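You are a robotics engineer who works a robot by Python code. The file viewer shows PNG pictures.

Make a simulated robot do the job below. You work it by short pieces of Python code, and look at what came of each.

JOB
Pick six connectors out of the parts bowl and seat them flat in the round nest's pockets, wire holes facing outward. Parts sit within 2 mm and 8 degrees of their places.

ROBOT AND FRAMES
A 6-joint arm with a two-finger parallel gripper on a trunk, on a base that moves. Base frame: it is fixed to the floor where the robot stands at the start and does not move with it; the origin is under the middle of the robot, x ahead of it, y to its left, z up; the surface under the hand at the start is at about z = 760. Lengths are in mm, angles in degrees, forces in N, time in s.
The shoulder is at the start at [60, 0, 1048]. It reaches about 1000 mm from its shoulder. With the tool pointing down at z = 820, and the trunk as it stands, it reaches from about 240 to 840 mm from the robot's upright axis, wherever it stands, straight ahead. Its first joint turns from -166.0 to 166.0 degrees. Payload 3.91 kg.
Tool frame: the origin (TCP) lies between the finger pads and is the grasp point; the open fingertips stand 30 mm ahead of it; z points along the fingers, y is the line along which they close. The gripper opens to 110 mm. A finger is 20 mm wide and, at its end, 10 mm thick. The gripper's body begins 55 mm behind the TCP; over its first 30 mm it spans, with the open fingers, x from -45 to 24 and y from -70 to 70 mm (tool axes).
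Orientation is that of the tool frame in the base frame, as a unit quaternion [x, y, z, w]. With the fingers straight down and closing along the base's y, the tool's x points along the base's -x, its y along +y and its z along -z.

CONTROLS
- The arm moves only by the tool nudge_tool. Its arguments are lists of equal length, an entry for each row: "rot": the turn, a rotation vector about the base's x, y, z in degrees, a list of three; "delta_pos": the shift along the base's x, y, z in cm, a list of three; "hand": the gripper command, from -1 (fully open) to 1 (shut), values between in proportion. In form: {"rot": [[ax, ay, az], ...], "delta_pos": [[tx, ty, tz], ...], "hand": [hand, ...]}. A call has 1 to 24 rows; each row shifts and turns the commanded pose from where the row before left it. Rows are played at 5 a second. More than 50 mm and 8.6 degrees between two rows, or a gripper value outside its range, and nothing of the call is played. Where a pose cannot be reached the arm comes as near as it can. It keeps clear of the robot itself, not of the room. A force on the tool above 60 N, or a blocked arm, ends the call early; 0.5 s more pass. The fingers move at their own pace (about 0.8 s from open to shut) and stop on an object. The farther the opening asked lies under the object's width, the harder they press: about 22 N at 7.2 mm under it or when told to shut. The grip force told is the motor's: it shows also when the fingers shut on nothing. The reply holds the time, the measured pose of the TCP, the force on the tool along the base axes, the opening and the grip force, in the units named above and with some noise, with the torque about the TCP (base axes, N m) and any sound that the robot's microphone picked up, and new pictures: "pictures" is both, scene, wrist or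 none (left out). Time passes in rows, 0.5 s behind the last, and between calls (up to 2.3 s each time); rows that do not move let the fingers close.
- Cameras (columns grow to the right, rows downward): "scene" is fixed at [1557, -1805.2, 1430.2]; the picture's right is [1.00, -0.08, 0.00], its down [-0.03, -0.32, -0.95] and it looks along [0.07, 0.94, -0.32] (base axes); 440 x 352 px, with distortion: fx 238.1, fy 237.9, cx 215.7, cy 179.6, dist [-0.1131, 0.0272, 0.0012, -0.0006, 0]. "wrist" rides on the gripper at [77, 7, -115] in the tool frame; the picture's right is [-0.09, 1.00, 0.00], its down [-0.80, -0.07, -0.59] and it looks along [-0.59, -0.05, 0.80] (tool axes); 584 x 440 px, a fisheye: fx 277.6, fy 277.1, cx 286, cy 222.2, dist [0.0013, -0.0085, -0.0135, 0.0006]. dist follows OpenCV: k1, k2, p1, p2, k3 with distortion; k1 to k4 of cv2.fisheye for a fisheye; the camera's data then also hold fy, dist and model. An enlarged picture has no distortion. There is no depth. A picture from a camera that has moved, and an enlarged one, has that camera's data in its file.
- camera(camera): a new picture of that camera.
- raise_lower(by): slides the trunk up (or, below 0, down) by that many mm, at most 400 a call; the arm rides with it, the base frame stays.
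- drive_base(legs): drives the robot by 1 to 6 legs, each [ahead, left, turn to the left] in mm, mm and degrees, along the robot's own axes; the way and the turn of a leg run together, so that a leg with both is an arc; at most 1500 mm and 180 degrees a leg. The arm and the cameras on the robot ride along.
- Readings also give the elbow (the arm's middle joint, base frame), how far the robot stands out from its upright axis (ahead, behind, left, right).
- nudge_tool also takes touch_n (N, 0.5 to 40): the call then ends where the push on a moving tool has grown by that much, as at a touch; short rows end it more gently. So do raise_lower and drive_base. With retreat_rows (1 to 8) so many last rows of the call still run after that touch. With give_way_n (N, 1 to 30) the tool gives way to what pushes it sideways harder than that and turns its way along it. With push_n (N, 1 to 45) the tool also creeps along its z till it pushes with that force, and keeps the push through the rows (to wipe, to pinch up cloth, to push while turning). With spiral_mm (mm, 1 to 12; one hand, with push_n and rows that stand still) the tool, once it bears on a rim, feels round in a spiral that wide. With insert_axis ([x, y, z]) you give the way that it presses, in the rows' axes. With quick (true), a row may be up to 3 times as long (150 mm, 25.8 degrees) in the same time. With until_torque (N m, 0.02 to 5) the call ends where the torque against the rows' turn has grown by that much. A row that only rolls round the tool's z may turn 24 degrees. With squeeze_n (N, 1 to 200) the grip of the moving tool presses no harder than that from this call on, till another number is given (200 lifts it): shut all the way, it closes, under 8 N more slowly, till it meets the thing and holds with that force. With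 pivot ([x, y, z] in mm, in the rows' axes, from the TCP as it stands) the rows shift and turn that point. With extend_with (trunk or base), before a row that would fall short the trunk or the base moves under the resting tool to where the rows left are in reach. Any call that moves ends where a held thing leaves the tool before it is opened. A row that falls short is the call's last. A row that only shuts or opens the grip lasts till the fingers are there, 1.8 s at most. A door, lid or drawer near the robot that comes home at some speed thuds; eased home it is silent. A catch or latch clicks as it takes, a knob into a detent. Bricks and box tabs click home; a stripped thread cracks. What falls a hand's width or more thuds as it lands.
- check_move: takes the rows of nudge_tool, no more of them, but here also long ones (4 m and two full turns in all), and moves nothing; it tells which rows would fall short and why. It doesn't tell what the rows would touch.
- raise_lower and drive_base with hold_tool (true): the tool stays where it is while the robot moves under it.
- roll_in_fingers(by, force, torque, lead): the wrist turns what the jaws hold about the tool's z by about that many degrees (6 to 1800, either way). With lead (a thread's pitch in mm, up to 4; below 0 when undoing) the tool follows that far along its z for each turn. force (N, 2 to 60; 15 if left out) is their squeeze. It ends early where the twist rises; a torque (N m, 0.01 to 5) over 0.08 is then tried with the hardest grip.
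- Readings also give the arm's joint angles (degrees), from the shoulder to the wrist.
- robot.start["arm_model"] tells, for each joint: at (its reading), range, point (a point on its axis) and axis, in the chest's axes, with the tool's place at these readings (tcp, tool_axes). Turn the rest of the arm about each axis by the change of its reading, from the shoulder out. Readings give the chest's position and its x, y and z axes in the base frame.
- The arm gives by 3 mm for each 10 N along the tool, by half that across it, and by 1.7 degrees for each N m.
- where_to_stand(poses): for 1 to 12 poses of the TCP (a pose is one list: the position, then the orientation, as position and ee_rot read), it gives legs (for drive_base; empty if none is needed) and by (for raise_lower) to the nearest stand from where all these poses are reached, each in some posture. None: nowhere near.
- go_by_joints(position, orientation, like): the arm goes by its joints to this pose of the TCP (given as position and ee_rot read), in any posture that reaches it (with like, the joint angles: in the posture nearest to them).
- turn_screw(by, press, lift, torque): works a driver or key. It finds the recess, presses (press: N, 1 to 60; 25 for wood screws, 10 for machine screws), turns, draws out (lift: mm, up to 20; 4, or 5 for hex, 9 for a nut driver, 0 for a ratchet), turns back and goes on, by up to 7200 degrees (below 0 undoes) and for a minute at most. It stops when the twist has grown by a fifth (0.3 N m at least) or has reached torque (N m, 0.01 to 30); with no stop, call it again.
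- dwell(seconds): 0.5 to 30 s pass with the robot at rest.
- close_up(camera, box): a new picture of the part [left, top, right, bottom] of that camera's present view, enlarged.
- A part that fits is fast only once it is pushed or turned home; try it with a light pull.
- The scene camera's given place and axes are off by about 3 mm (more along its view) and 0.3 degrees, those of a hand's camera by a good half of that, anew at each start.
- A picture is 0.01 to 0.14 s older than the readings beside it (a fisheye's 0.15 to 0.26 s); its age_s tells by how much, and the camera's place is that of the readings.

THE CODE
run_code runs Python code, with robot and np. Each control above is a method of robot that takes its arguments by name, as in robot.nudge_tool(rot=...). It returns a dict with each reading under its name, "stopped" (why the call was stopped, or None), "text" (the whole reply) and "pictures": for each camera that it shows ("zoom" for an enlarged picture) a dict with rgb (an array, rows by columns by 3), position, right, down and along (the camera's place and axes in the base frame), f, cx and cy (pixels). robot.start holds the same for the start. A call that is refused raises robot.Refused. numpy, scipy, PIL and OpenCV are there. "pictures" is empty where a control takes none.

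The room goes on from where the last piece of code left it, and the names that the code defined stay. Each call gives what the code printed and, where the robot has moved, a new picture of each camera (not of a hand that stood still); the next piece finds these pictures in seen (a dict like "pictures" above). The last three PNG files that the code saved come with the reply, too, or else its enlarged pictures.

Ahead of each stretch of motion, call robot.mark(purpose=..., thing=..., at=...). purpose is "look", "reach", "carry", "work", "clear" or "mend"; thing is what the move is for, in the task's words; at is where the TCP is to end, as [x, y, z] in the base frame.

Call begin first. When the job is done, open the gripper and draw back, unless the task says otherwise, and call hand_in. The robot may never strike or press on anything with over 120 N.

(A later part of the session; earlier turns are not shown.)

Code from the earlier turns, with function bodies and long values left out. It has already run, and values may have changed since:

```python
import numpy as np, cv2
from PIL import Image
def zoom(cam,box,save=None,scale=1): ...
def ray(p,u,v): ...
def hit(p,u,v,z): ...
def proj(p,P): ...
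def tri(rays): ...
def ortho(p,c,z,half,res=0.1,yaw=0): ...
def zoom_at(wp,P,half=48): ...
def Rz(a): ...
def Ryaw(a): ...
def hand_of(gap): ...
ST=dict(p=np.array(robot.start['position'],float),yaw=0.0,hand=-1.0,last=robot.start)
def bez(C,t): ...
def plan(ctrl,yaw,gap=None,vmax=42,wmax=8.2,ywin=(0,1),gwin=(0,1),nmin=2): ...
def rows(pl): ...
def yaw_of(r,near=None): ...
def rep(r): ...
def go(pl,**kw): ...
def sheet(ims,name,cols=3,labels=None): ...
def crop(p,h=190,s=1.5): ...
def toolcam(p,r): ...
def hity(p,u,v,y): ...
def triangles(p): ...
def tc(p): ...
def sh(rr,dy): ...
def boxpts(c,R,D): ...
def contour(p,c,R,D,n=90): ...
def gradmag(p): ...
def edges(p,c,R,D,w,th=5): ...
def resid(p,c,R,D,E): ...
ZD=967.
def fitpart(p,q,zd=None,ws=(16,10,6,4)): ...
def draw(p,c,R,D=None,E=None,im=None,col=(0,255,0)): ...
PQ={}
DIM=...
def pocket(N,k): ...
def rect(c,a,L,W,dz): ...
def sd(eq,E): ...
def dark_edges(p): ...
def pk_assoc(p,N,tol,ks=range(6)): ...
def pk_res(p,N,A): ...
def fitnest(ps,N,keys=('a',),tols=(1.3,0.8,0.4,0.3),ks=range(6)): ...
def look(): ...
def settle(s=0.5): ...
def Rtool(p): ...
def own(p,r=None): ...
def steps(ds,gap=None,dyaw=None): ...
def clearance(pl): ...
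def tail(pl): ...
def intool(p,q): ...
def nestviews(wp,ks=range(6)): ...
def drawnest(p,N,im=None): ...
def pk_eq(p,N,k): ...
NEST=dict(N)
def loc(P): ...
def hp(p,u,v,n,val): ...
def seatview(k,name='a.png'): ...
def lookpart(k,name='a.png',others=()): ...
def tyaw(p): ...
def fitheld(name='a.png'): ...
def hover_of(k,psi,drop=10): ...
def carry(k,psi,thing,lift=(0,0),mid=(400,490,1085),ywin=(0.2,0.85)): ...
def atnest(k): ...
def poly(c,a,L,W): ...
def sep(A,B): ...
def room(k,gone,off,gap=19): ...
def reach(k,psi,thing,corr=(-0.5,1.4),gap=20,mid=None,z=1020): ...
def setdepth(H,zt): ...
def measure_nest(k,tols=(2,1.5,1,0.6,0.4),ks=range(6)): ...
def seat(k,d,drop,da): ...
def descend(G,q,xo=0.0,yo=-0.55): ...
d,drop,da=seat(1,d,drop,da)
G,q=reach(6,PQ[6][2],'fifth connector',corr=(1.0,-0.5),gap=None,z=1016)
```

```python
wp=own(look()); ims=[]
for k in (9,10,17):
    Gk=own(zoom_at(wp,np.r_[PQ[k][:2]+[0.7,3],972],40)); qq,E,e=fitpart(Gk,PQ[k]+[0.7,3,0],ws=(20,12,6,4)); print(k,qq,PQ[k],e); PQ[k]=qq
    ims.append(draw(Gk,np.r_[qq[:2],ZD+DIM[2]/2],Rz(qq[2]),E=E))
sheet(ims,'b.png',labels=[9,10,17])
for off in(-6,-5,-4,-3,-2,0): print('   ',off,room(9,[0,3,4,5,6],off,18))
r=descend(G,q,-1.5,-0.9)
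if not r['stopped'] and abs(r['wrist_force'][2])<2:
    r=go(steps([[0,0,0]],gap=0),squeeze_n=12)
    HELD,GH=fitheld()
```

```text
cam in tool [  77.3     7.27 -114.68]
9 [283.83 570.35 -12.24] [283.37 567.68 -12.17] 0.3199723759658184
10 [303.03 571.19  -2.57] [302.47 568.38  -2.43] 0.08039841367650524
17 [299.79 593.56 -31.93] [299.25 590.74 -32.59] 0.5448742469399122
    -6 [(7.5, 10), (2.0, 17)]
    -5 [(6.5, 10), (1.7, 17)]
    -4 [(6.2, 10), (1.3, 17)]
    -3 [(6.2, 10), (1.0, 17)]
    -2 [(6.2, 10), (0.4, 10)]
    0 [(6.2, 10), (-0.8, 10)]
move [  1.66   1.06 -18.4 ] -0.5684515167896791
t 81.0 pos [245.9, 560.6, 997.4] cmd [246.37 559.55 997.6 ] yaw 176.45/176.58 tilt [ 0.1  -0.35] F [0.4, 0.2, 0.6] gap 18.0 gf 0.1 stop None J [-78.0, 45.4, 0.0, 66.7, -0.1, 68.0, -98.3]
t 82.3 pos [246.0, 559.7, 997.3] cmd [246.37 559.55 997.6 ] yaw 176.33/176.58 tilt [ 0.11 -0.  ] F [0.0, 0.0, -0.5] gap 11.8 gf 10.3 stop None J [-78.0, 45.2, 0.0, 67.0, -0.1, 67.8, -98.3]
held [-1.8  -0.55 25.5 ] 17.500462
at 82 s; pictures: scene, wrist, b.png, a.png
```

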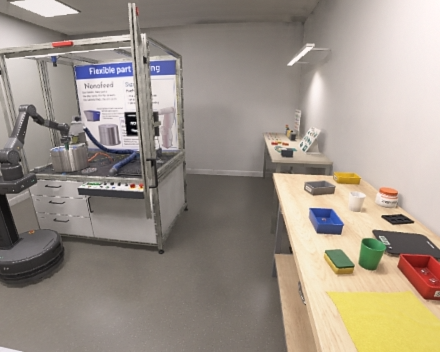

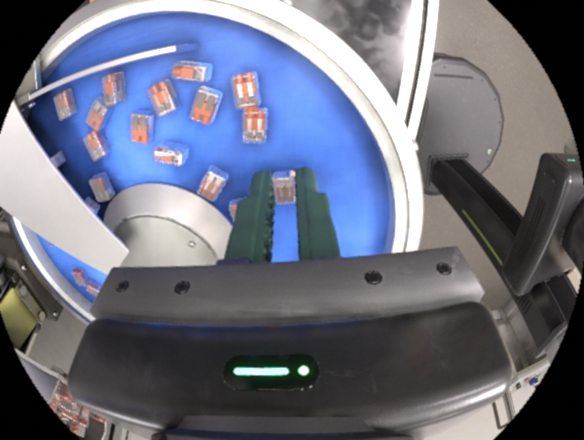

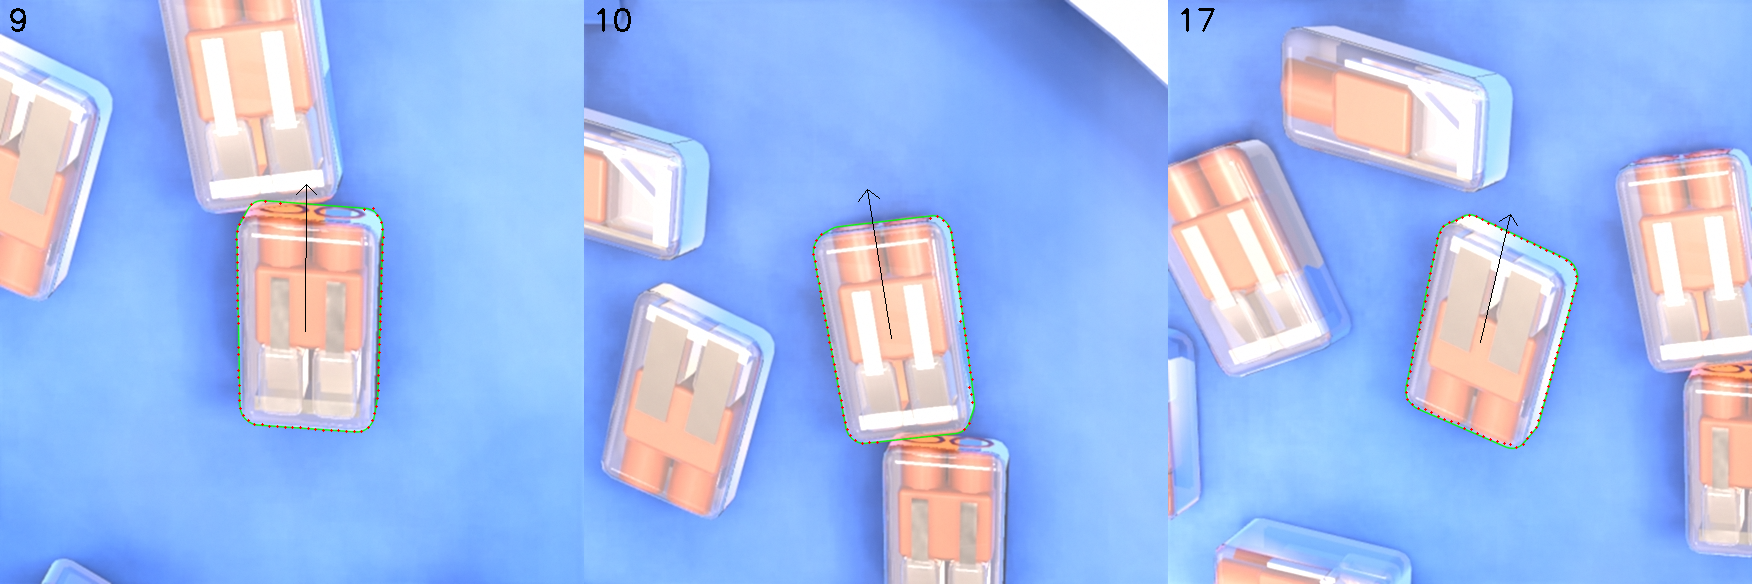

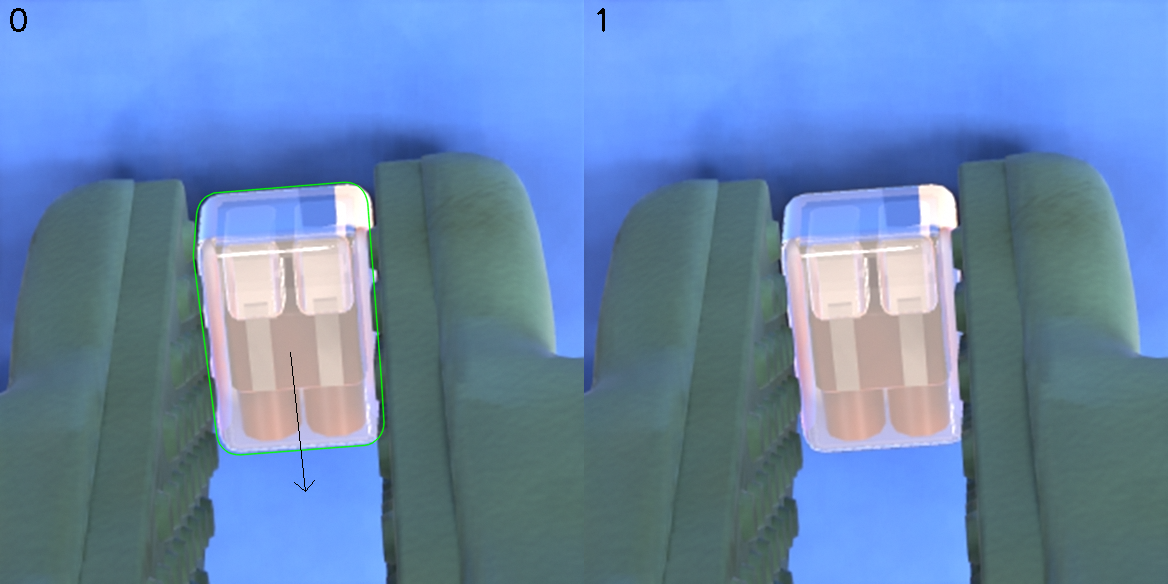

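```python
HELD=np.array([-1.75,-0.5,25.5])
NEST['c']=np.array([476.5,473.2])
d,drop,da=carry(0,167.65,'fifth connector',lift=(3,-3),mid=(430,465,1075),ywin=(0.25,0.85))
```

```text
13 [27.34 24.66 26.88 39.97 41.68 40.79 53.49 64.5  45.25 43.73 45.1  45.43
 45.46]
t 85.9 pos [438.6, 481.9, 828.7] cmd [439.03 480.89 828.8 ] yaw 167.60/167.65 tilt [-0.04 -0.34] F [0.4, -0.1, 0.0] gap 11.7 gf 11.1 stop None J [-58.0, 61.8, 0.0, 66.2, -0.1, 52.1, -109.6]
t 86.4 pos [438.7, 481.8, 828.7] cmd [439.03 480.89 828.8 ] yaw 167.60/167.65 tilt [-0.04 -0.34] F [-0.1, 0.2, 0.2] gap 11.7 gf 11.0 stop None J [-57.9, 61.7, 0.0, 66.2, -0.1, 52.2, -109.6]
nest [477.8  474.14] 789.08 -12.4 3075 0.16 | pocket-part [1.62 0.17] drop 9.32 dyaw 0.04
at 86 s; pictures: scene, wrist, a.png
```

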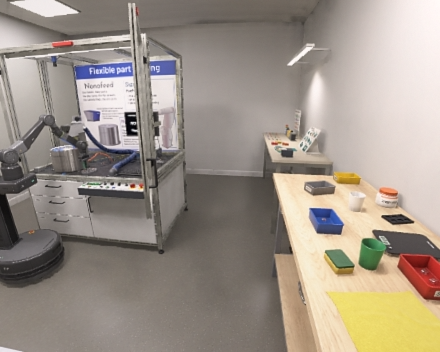

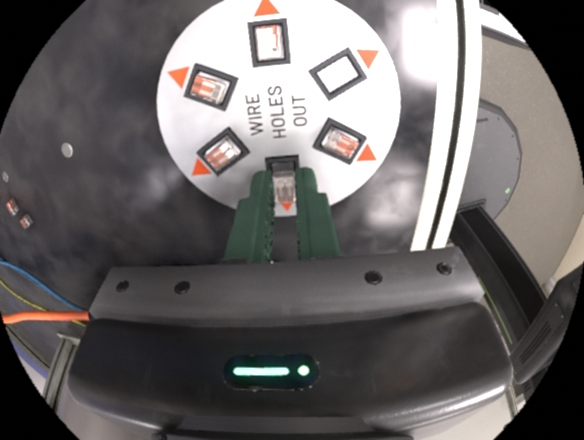

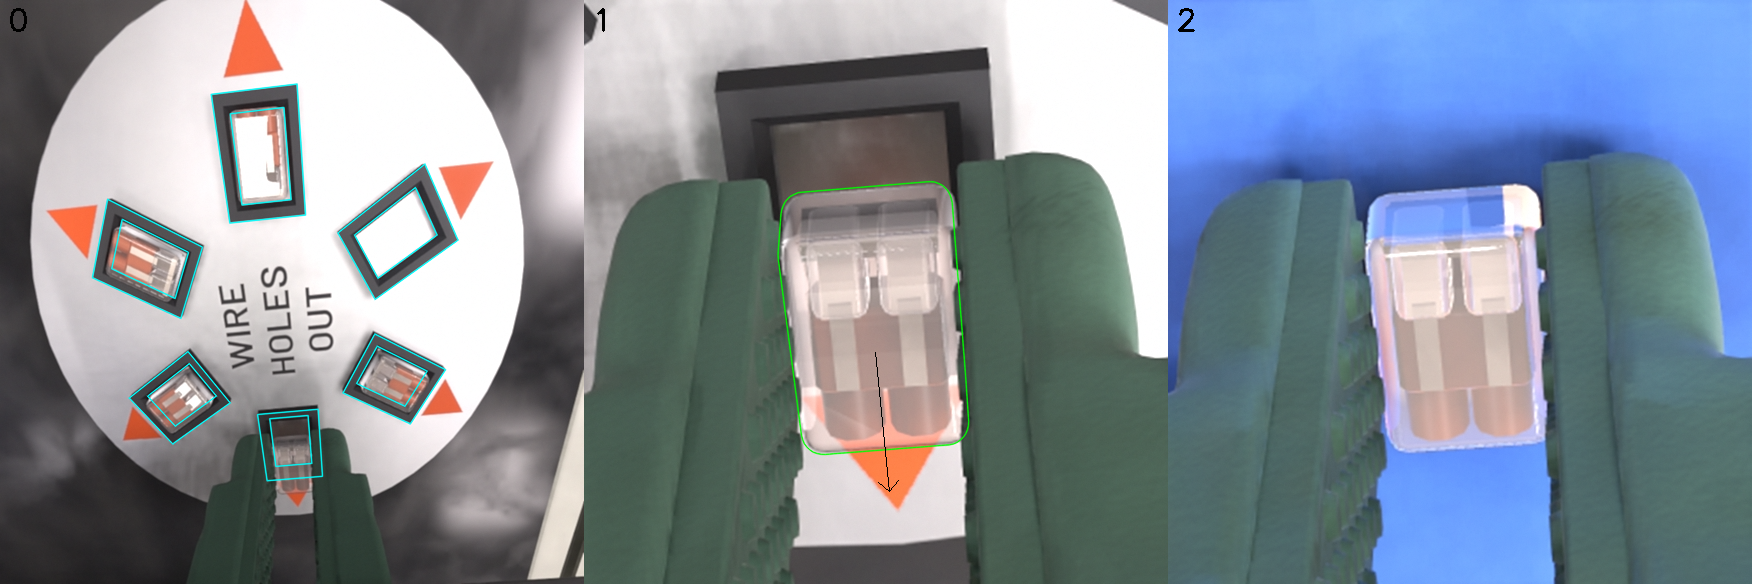

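```python
NEST['c']=np.array([477.2,473.8])
d,drop,da=seat(0,d,drop,da)
```

```text
t 87.0 pos [441.1, 481.7, 825.0] cmd [440.65 481.06 824.97] yaw 167.60/167.69 tilt [-0.04 -0.34] F [0.2, -0.9, 0.1] gap 11.7 gf 10.9 stop None J [-57.8, 62.2, 0.0, 66.0, -0.1, 51.9, -109.8]
t 87.5 pos [440.9, 481.7, 825.1] cmd [440.65 481.06 824.97] yaw 167.60/167.69 tilt [-0.04 -0.34] F [-0.2, 0.4, -0.8] gap 11.7 gf 11.1 stop None J [-57.8, 62.2, 0.0, 66.0, -0.1, 51.9, -109.7]
nest [477.96 474.59] 789.36 -12.22 3068 0.17 | pocket-part [-0.39  0.58] drop 5.44 dyaw 0.05
t 88.9 pos [440.7, 482.2, 818.8] cmd [440.3  481.58 819.33] yaw 167.60/167.74 tilt [ 0.08 -0.35] F [2.0, -0.5, 1.2] gap 11.7 gf 10.9 stop None J [-57.9, 62.8, 0.0, 65.9, -0.2, 51.5, -109.5]
t 89.4 pos [440.7, 482.3, 818.8] cmd [440.3  481.58 819.33] yaw 167.60/167.74 tilt [ 0.08 -0.35] F [2.2, -1.9, 0.8] gap 11.7 gf 10.8 stop None J [-57.9, 62.8, 0.0, 65.8, -0.2, 51.5, -109.5]
[1.58, -1.12, 1.34]
nest [478.37 474.03] 788.5 -12.29 3183 0.18 | pocket-part [ 0.12 -0.47] drop -0.00 dyaw 0.01
at 89 s; pictures: scene, wrist, a.png
```

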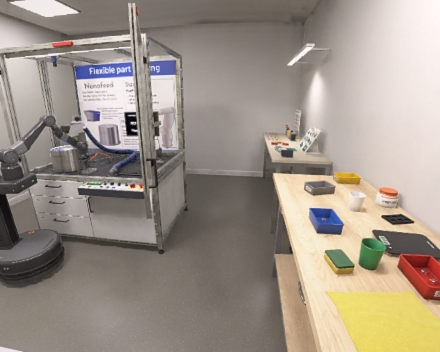

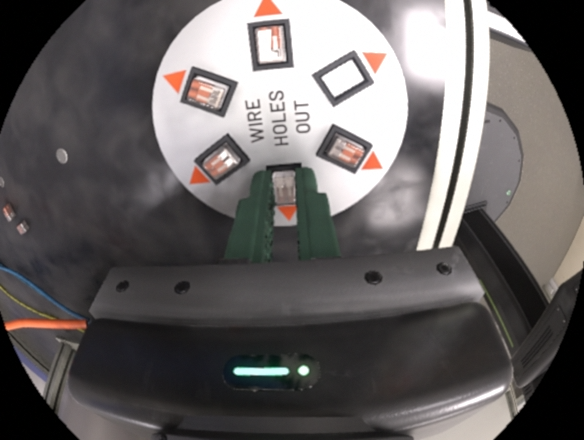

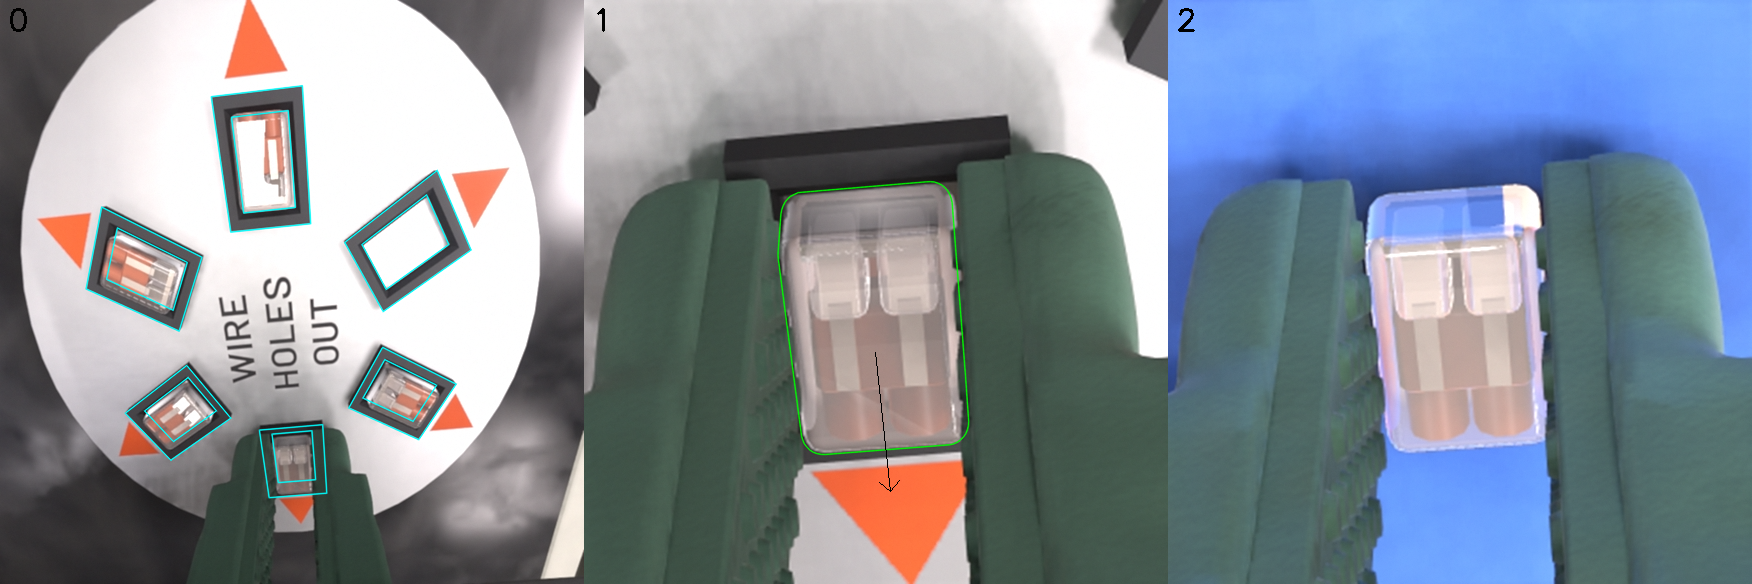

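```python
robot.mark(purpose='clear',thing='fifth connector',at=[440,482,850])
r=go(steps([[0,0,0]],gap=18)); N=seatview(0)
```

```text
t 90.4 pos [440.5, 482.0, 818.7] cmd [440.3  481.58 819.33] yaw 167.60/167.74 tilt [0.01 0.11] F [-1.2, -0.7, -0.8] gap 20.4 gf 0.0 stop None J [-57.8, 62.7, 0.0, 66.1, 0.0, 51.1, -109.8]
nest [478.24 473.99] 788.41 -12.34 3155 0.18 | pocket-part [ 0.26 -0.34] drop -0.01 dyaw -0.03
at 90 s; pictures: scene, wrist, a.png
```

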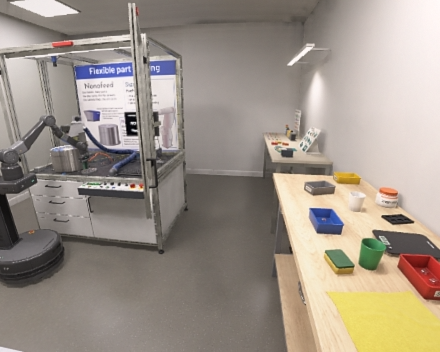

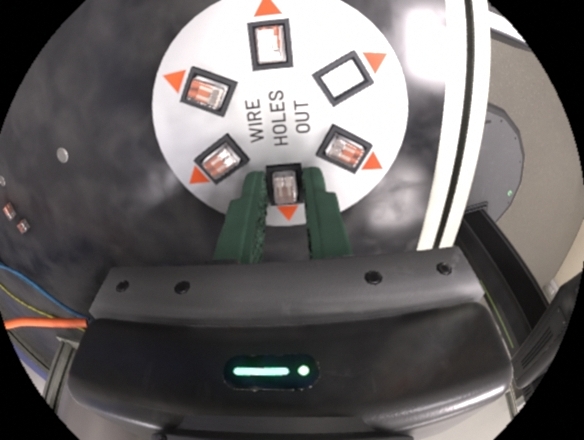

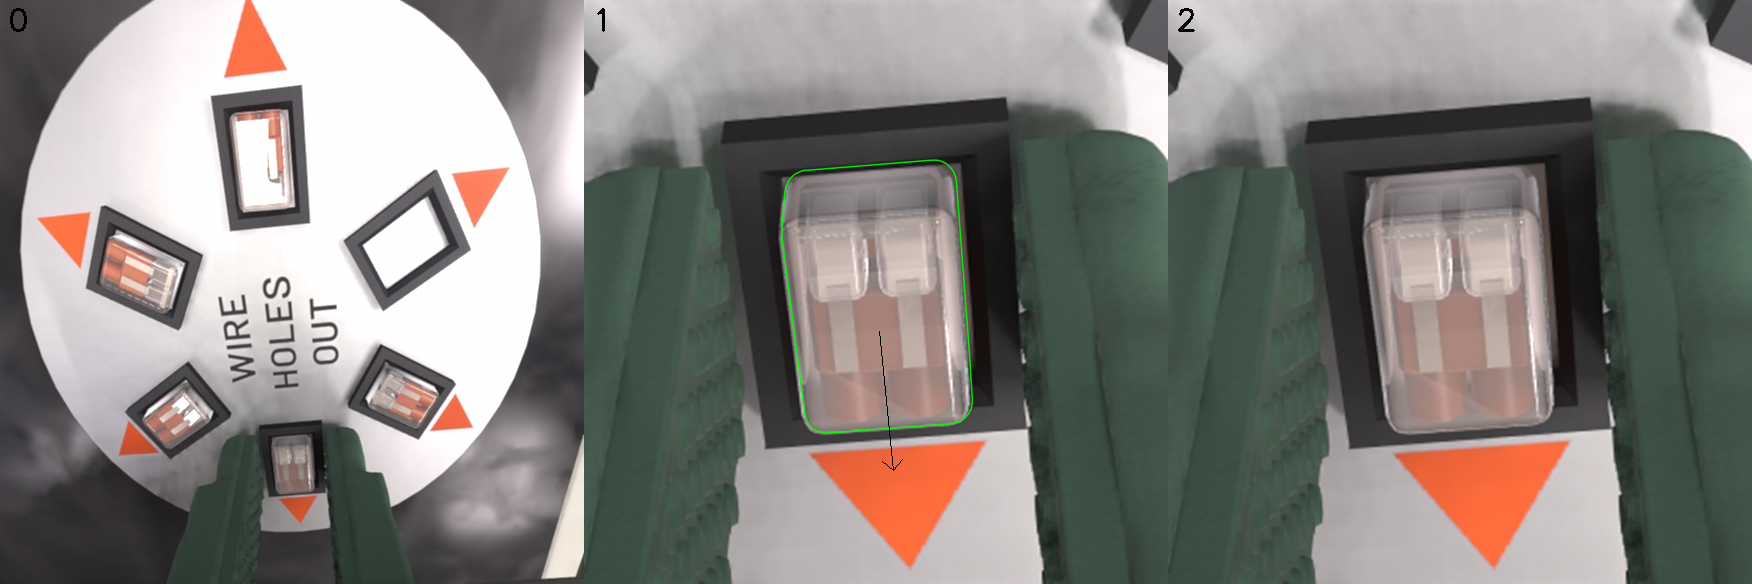

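```python
G,q=reach(9,PQ[9][2]+180,'sixth connector',corr=(-4.5,-0.6),gap=None,z=1016)
```

```text
12 [46.22 46.03 45.11 42.85 43.69 63.42 54.58 42.13 39.45 26.86 17.91 19.84]
t 93.8 pos [277.9, 571.4, 1015.3] cmd [ 279.33  569.75 1016.  ] yaw 167.60/167.76 tilt [0. 0.] F [0.8, 0.9, -0.9] gap 17.3 gf 0.2 stop None J [-75.1, 46.7, 0.0, 61.1, 0.0, 72.2, -92.5]
t 94.3 pos [277.9, 571.4, 1015.3] cmd [ 279.33  569.75 1016.  ] yaw 167.60/167.76 tilt [0. 0.] F [-0.7, -0.4, 0.1] gap 17.3 gf 0.1 stop None J [-75.1, 46.7, 0.0, 61.1, 0.0, 72.2, -92.5]
cam in tool [  78.17    7.18 -115.4 ]
part 9 [283.3  569.96 -12.1 ] was [283.83 570.35 -12.24] 0.48 75 in tool [ 5.57  0.2  43.5 ]
at 94 s; pictures: scene, wrist, a.png
```

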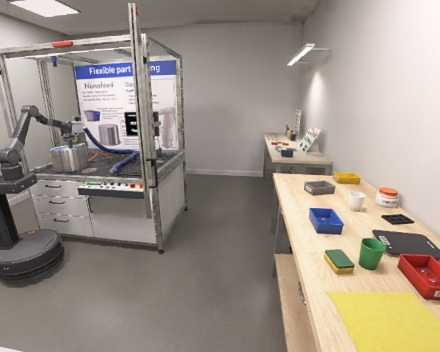

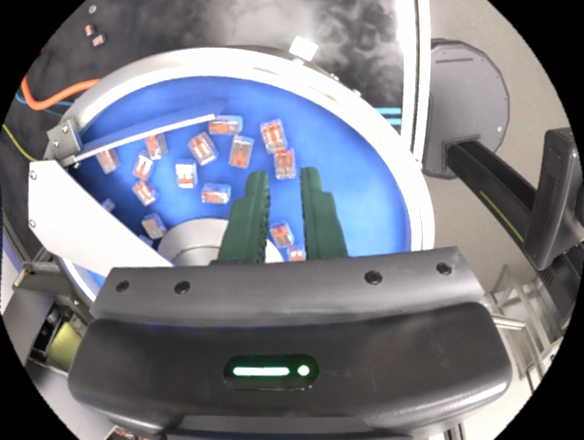

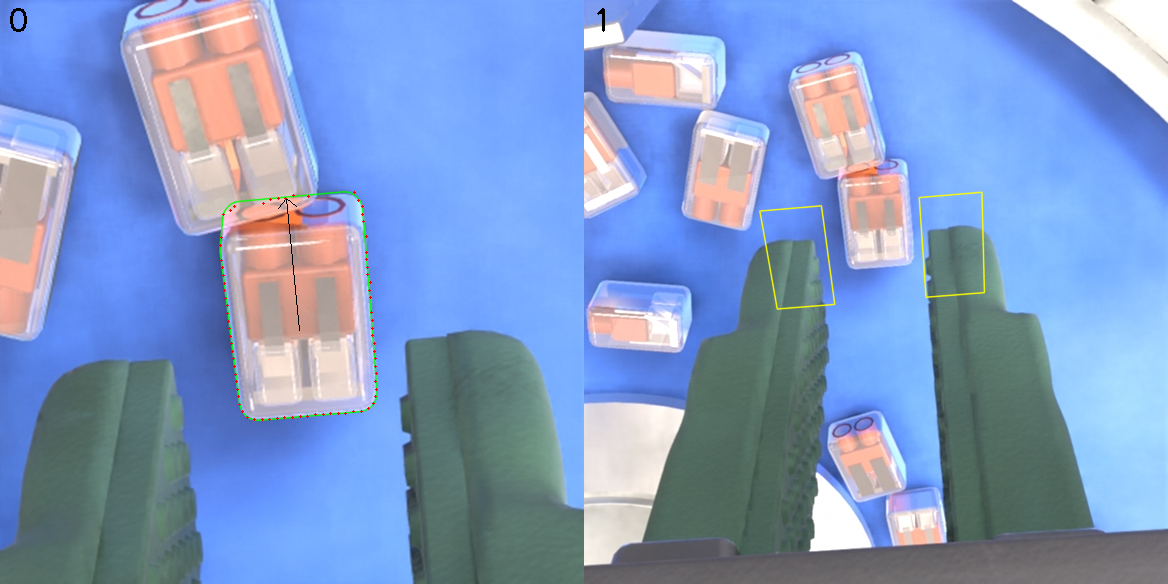

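```python
r=descend(G,q,4.0,-0.7)
if not r['stopped'] and abs(r['wrist_force'][2])<2:
    r=go(steps([[0,0,0]],gap=0),squeeze_n=12)
    HELD,GH=fitheld()
```

```text
move [  1.34  -1.26 -18.4 ] 0.294414113829788
t 95.7 pos [280.6, 568.9, 998.0] cmd [280.67 568.49 997.6 ] yaw 168.07/168.06 tilt [-0.01 -0.11] F [0.0, -0.1, -0.6] gap 17.3 gf 0.1 stop None J [-74.9, 47.7, 0.0, 62.3, 0.0, 70.0, -93.2]
t 96.5 pos [280.6, 569.0, 998.2] cmd [280.67 568.49 997.6 ] yaw 168.07/168.06 tilt [-0.02 -0.23] F [0.3, 0.4, 1.2] gap 11.9 gf 11.7 stop None J [-74.9, 47.8, 0.0, 62.2, 0.0, 70.1, -93.2]
held [ 2.45 -0.55 26.4 ] 19.359121
at 97 s; pictures: scene, wrist, a.png
```

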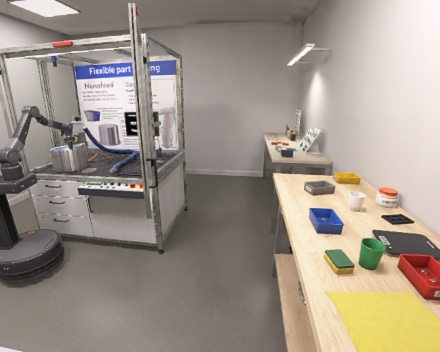

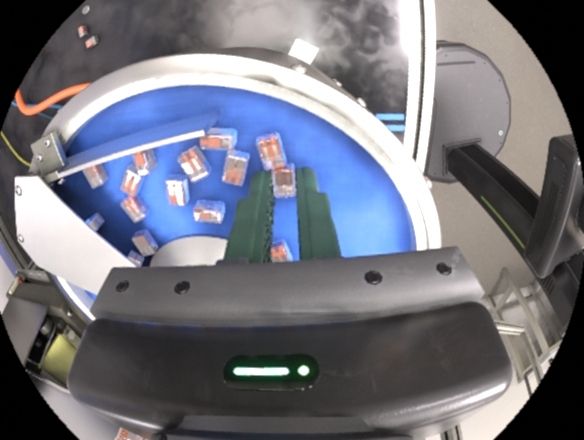

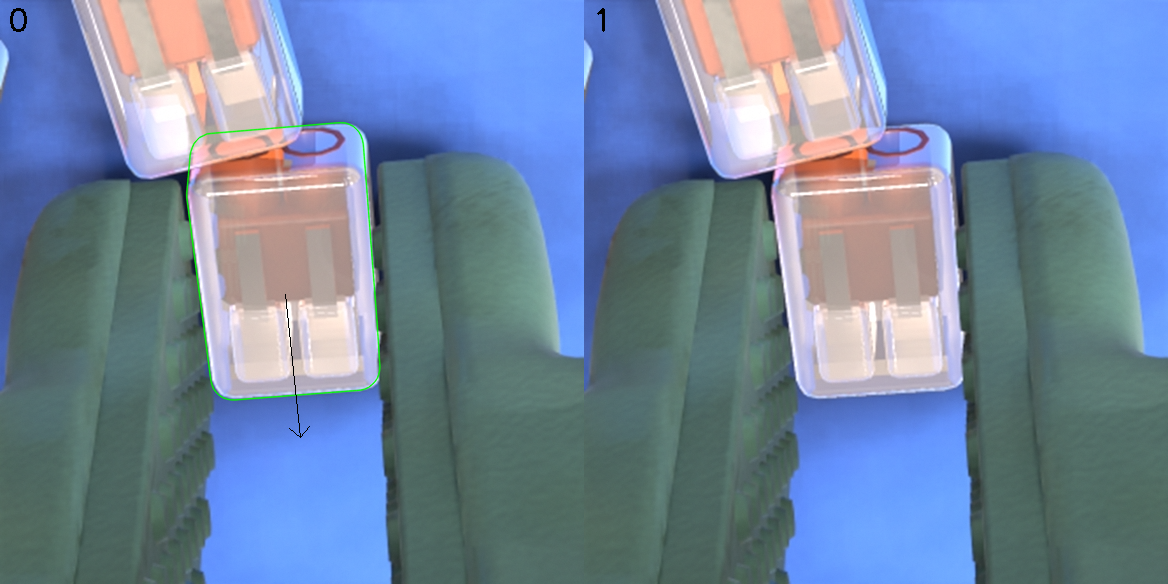

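```python
HELD=setdepth(HELD,25.9)
NEST['c']=np.array([476.6,472.9])
d,drop,da=carry(4,107.65,'sixth connector',lift=(-14,0),mid=(460,460,1075),ywin=(0.15,0.9))
```

```text
15 [ 19.67  17.58  24.46  40.36  43.9   52.62  73.89  94.05 112.31 106.42
  98.02  97.31  99.27 100.2  100.33]
t 100.5 pos [486.6, 437.9, 828.9] cmd [487.38 437.2  829.2 ] yaw 107.41/107.65 tilt [-0.12  0.23] F [-0.2, 1.6, -0.4] gap 11.8 gf 11.4 stop None J [-51.7, 61.6, 0.0, 66.3, 0.3, 51.9, -56.0]
t 101.0 pos [486.5, 437.9, 828.9] cmd [487.38 437.2  829.2 ] yaw 107.41/107.65 tilt [-0.09  0.07] F [-1.0, 1.2, -0.1] gap 11.8 gf 11.2 stop None J [-51.7, 61.6, 0.0, 66.3, 0.3, 52.0, -56.0]
nest [475.73 472.63] 788.39 -12.38 1529 0.13 | pocket-part [ 0.07 -1.01] drop 9.80 dyaw 0.07
at 101 s; pictures: scene, wrist, a.png
```

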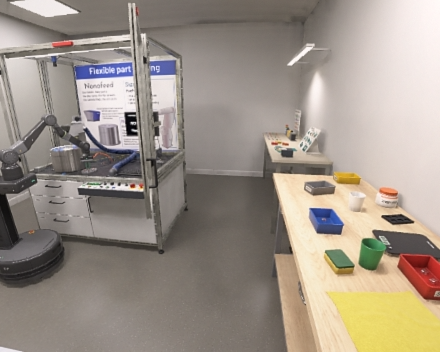

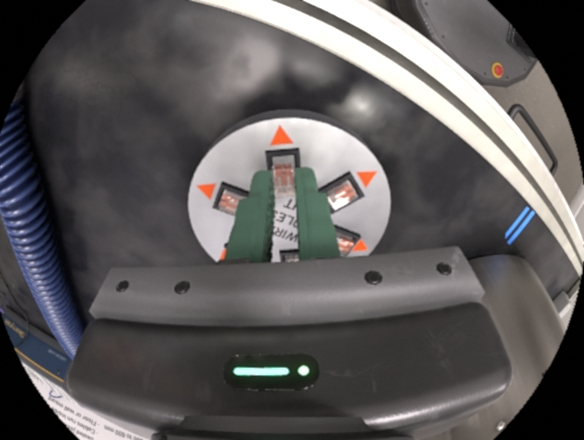

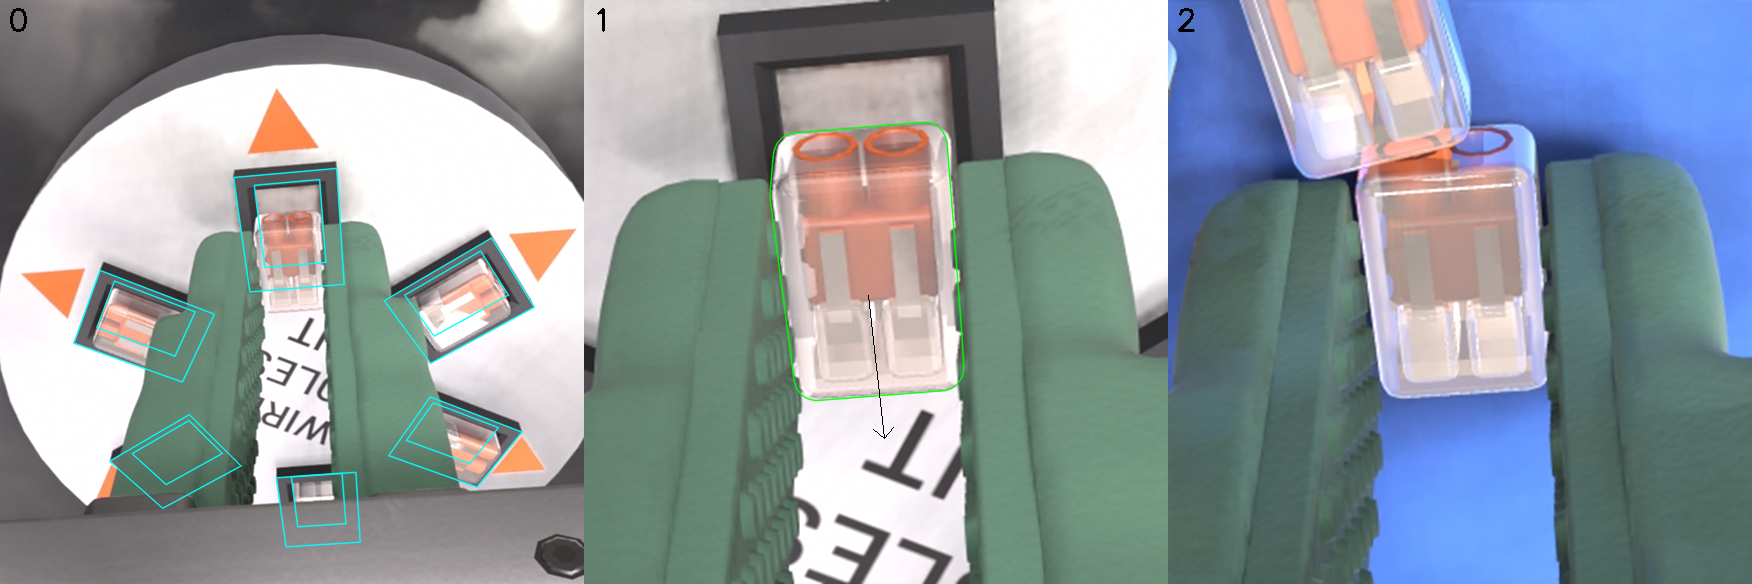

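```python
NEST['c']=np.array([476.0,473.0])
d,drop,da=seat(4,d,drop,da)
```

```text
t 101.8 pos [487.5, 437.3, 824.6] cmd [487.45 436.2  824.9 ] yaw 107.41/107.72 tilt [-0.09  0.07] F [0.2, 0.0, 1.4] gap 11.8 gf 11.4 stop None J [-51.7, 61.9, 0.0, 66.6, 0.3, 51.4, -56.0]
t 102.3 pos [487.4, 437.3, 824.5] cmd [487.45 436.2  824.9 ] yaw 107.41/107.72 tilt [-0.09  0.07] F [0.3, -0.2, 0.2] gap 11.8 gf 11.4 stop None J [-51.7, 61.9, 0.0, 66.6, 0.3, 51.4, -56.0]
nest [477.17 473.14] 788.61 -12.34 1347 0.13 | pocket-part [0.64 0.14] drop 5.19 dyaw 0.06
t 103.4 pos [487.2, 436.7, 820.1] cmd [488.03 436.32 819.5 ] yaw 107.41/107.78 tilt [-0.12  0.23] F [-1.1, 0.1, -0.1] gap 11.8 gf 11.4 stop None J [-51.6, 62.5, 0.0, 66.5, 0.3, 50.9, -56.1]
t 103.9 pos [487.2, 436.7, 820.1] cmd [488.03 436.32 819.5 ] yaw 107.41/107.78 tilt [-0.12  0.23] F [-0.2, 0.0, -0.7] gap 11.8 gf 11.2 stop None J [-51.6, 62.5, 0.0, 66.5, 0.3, 50.9, -56.1]
[0.37, 0.11, 0.3]
nest [476.39 472.7 ] 789.32 -12.37 1237 0.13 | pocket-part [-0.02  0.27] drop 0.08 dyaw 0.10
at 104 s; pictures: scene, wrist, a.png
```

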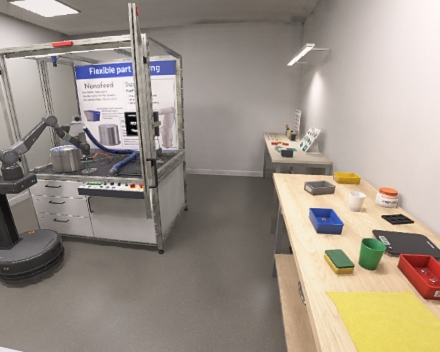

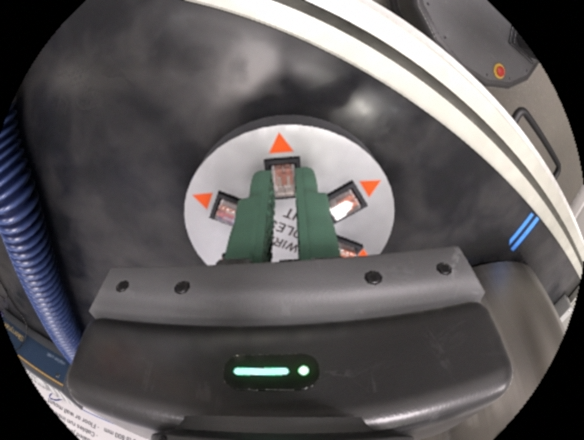

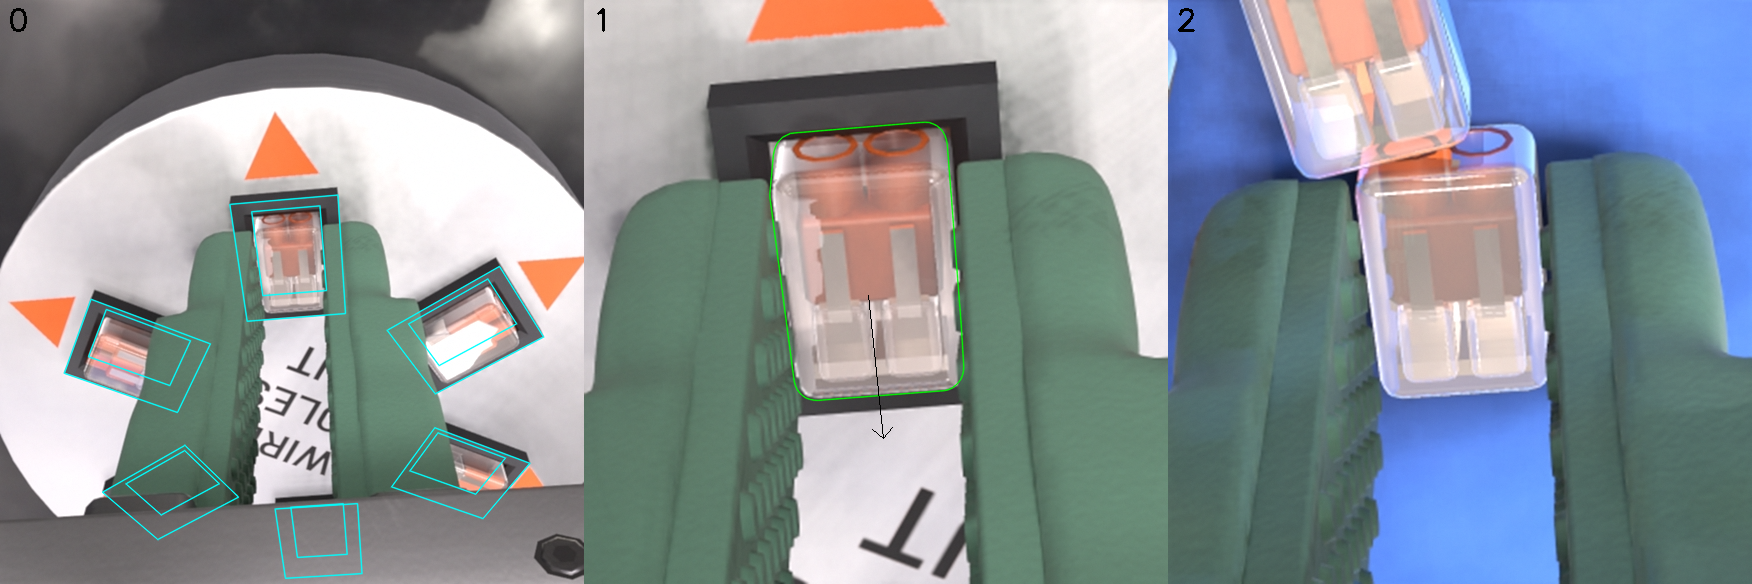

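```python
robot.mark(purpose='clear',thing='sixth connector',at=[485,462,945])
r=go(steps([[0,0,0]],gap=18)); N=seatview(4,'c.png')
if r['finger_gap']>16:
    pl=plan([[ST['p'][0],ST['p'][1],890],[485,462,945]],ST['yaw'],gap=110,gwin=(0.5,1)); print(clearance(pl),pl[2],pl[0][:,2])
    r=go(pl); r=settle(0.8)
    wp=own(look()); NF=own(zoom_at(wp,np.r_[NEST['c'],790],75))
    Nf,n,e=fitnest([NF],NEST,('a','z'),tols=(3,2,1.5,1,0.6,0.4)); print(Nf,n,e)
    FV=[own(zoom_at(wp,pocket(Nf,k)[0]+[0,0,4],24)) for k in range(6)]
    sheet([cv2.resize(draw(p,pocket(Nf,k)[0]+[0,0,DIM[2]/2],Rz(pocket(Nf,k)[1]))[72:512,72:512],(584,584),interpolation=cv2.INTER_CUBIC) for k,p in enumerate(FV)],'a.png')
    Image.fromarray(NF['rgb']).resize((1168,1168),Image.BICUBIC).save('b.png')
```

```text
t 104.9 pos [486.8, 436.5, 820.1] cmd [488.03 436.32 819.5 ] yaw 107.41/107.78 tilt [-0.25  0.04] F [0.4, 0.1, 0.2] gap 20.1 gf 0.1 stop None J [-51.6, 62.5, 0.0, 66.4, 0.3, 51.1, -56.1]
nest [476.45 472.76] 789.36 -12.36 1284 0.17 | pocket-part [0.5  0.57] drop 0.04 dyaw 0.11
[101.27  99.32  93.5   86.37  82.1 ] [0.6727272727272727, 0.6727272727272727, -1.0, -1.0, -1.0] [819.5  834.52 864.45 902.73 931.22 945.  ]
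t 106.5 pos [484.4, 462.6, 946.6] cmd [485. 462. 945.] yaw 107.57/107.78 tilt [ 0.02 -0.16] F [0.2, 0.2, 0.4] gap 109.8 gf 0.0 stop None J [-53.4, 53.2, 0.0, 61.1, 0.0, 65.7, -54.2]
t 107.3 pos [484.4, 462.5, 946.2] cmd [485. 462. 945.] yaw 107.57/107.78 tilt [ 0.02 -0.16] F [0.2, -0.2, 0.1] gap 109.8 gf 0.0 stop None J [-53.4, 53.2, 0.0, 61.1, 0.0, 65.6, -54.2]
cam in tool [  77.14    6.54 -113.88]
{'c': array([477.22, 473.67]), 'z': 789.3683436878914, 'a': -12.370234054690382, 'R': 40.0, 'Lo': 25.71746926544112, 'Wo': 20.175178342132806, 'Li': 18.6601895576992, 'Wi': 13.164067052134769, 'h': 3.7788520369430096, 'h1': 2.575706410460842, 'ch': 1.0} 3196 0.1592319890680045
at 107 s; pictures: scene, wrist, c.png, a.png, b.png
```

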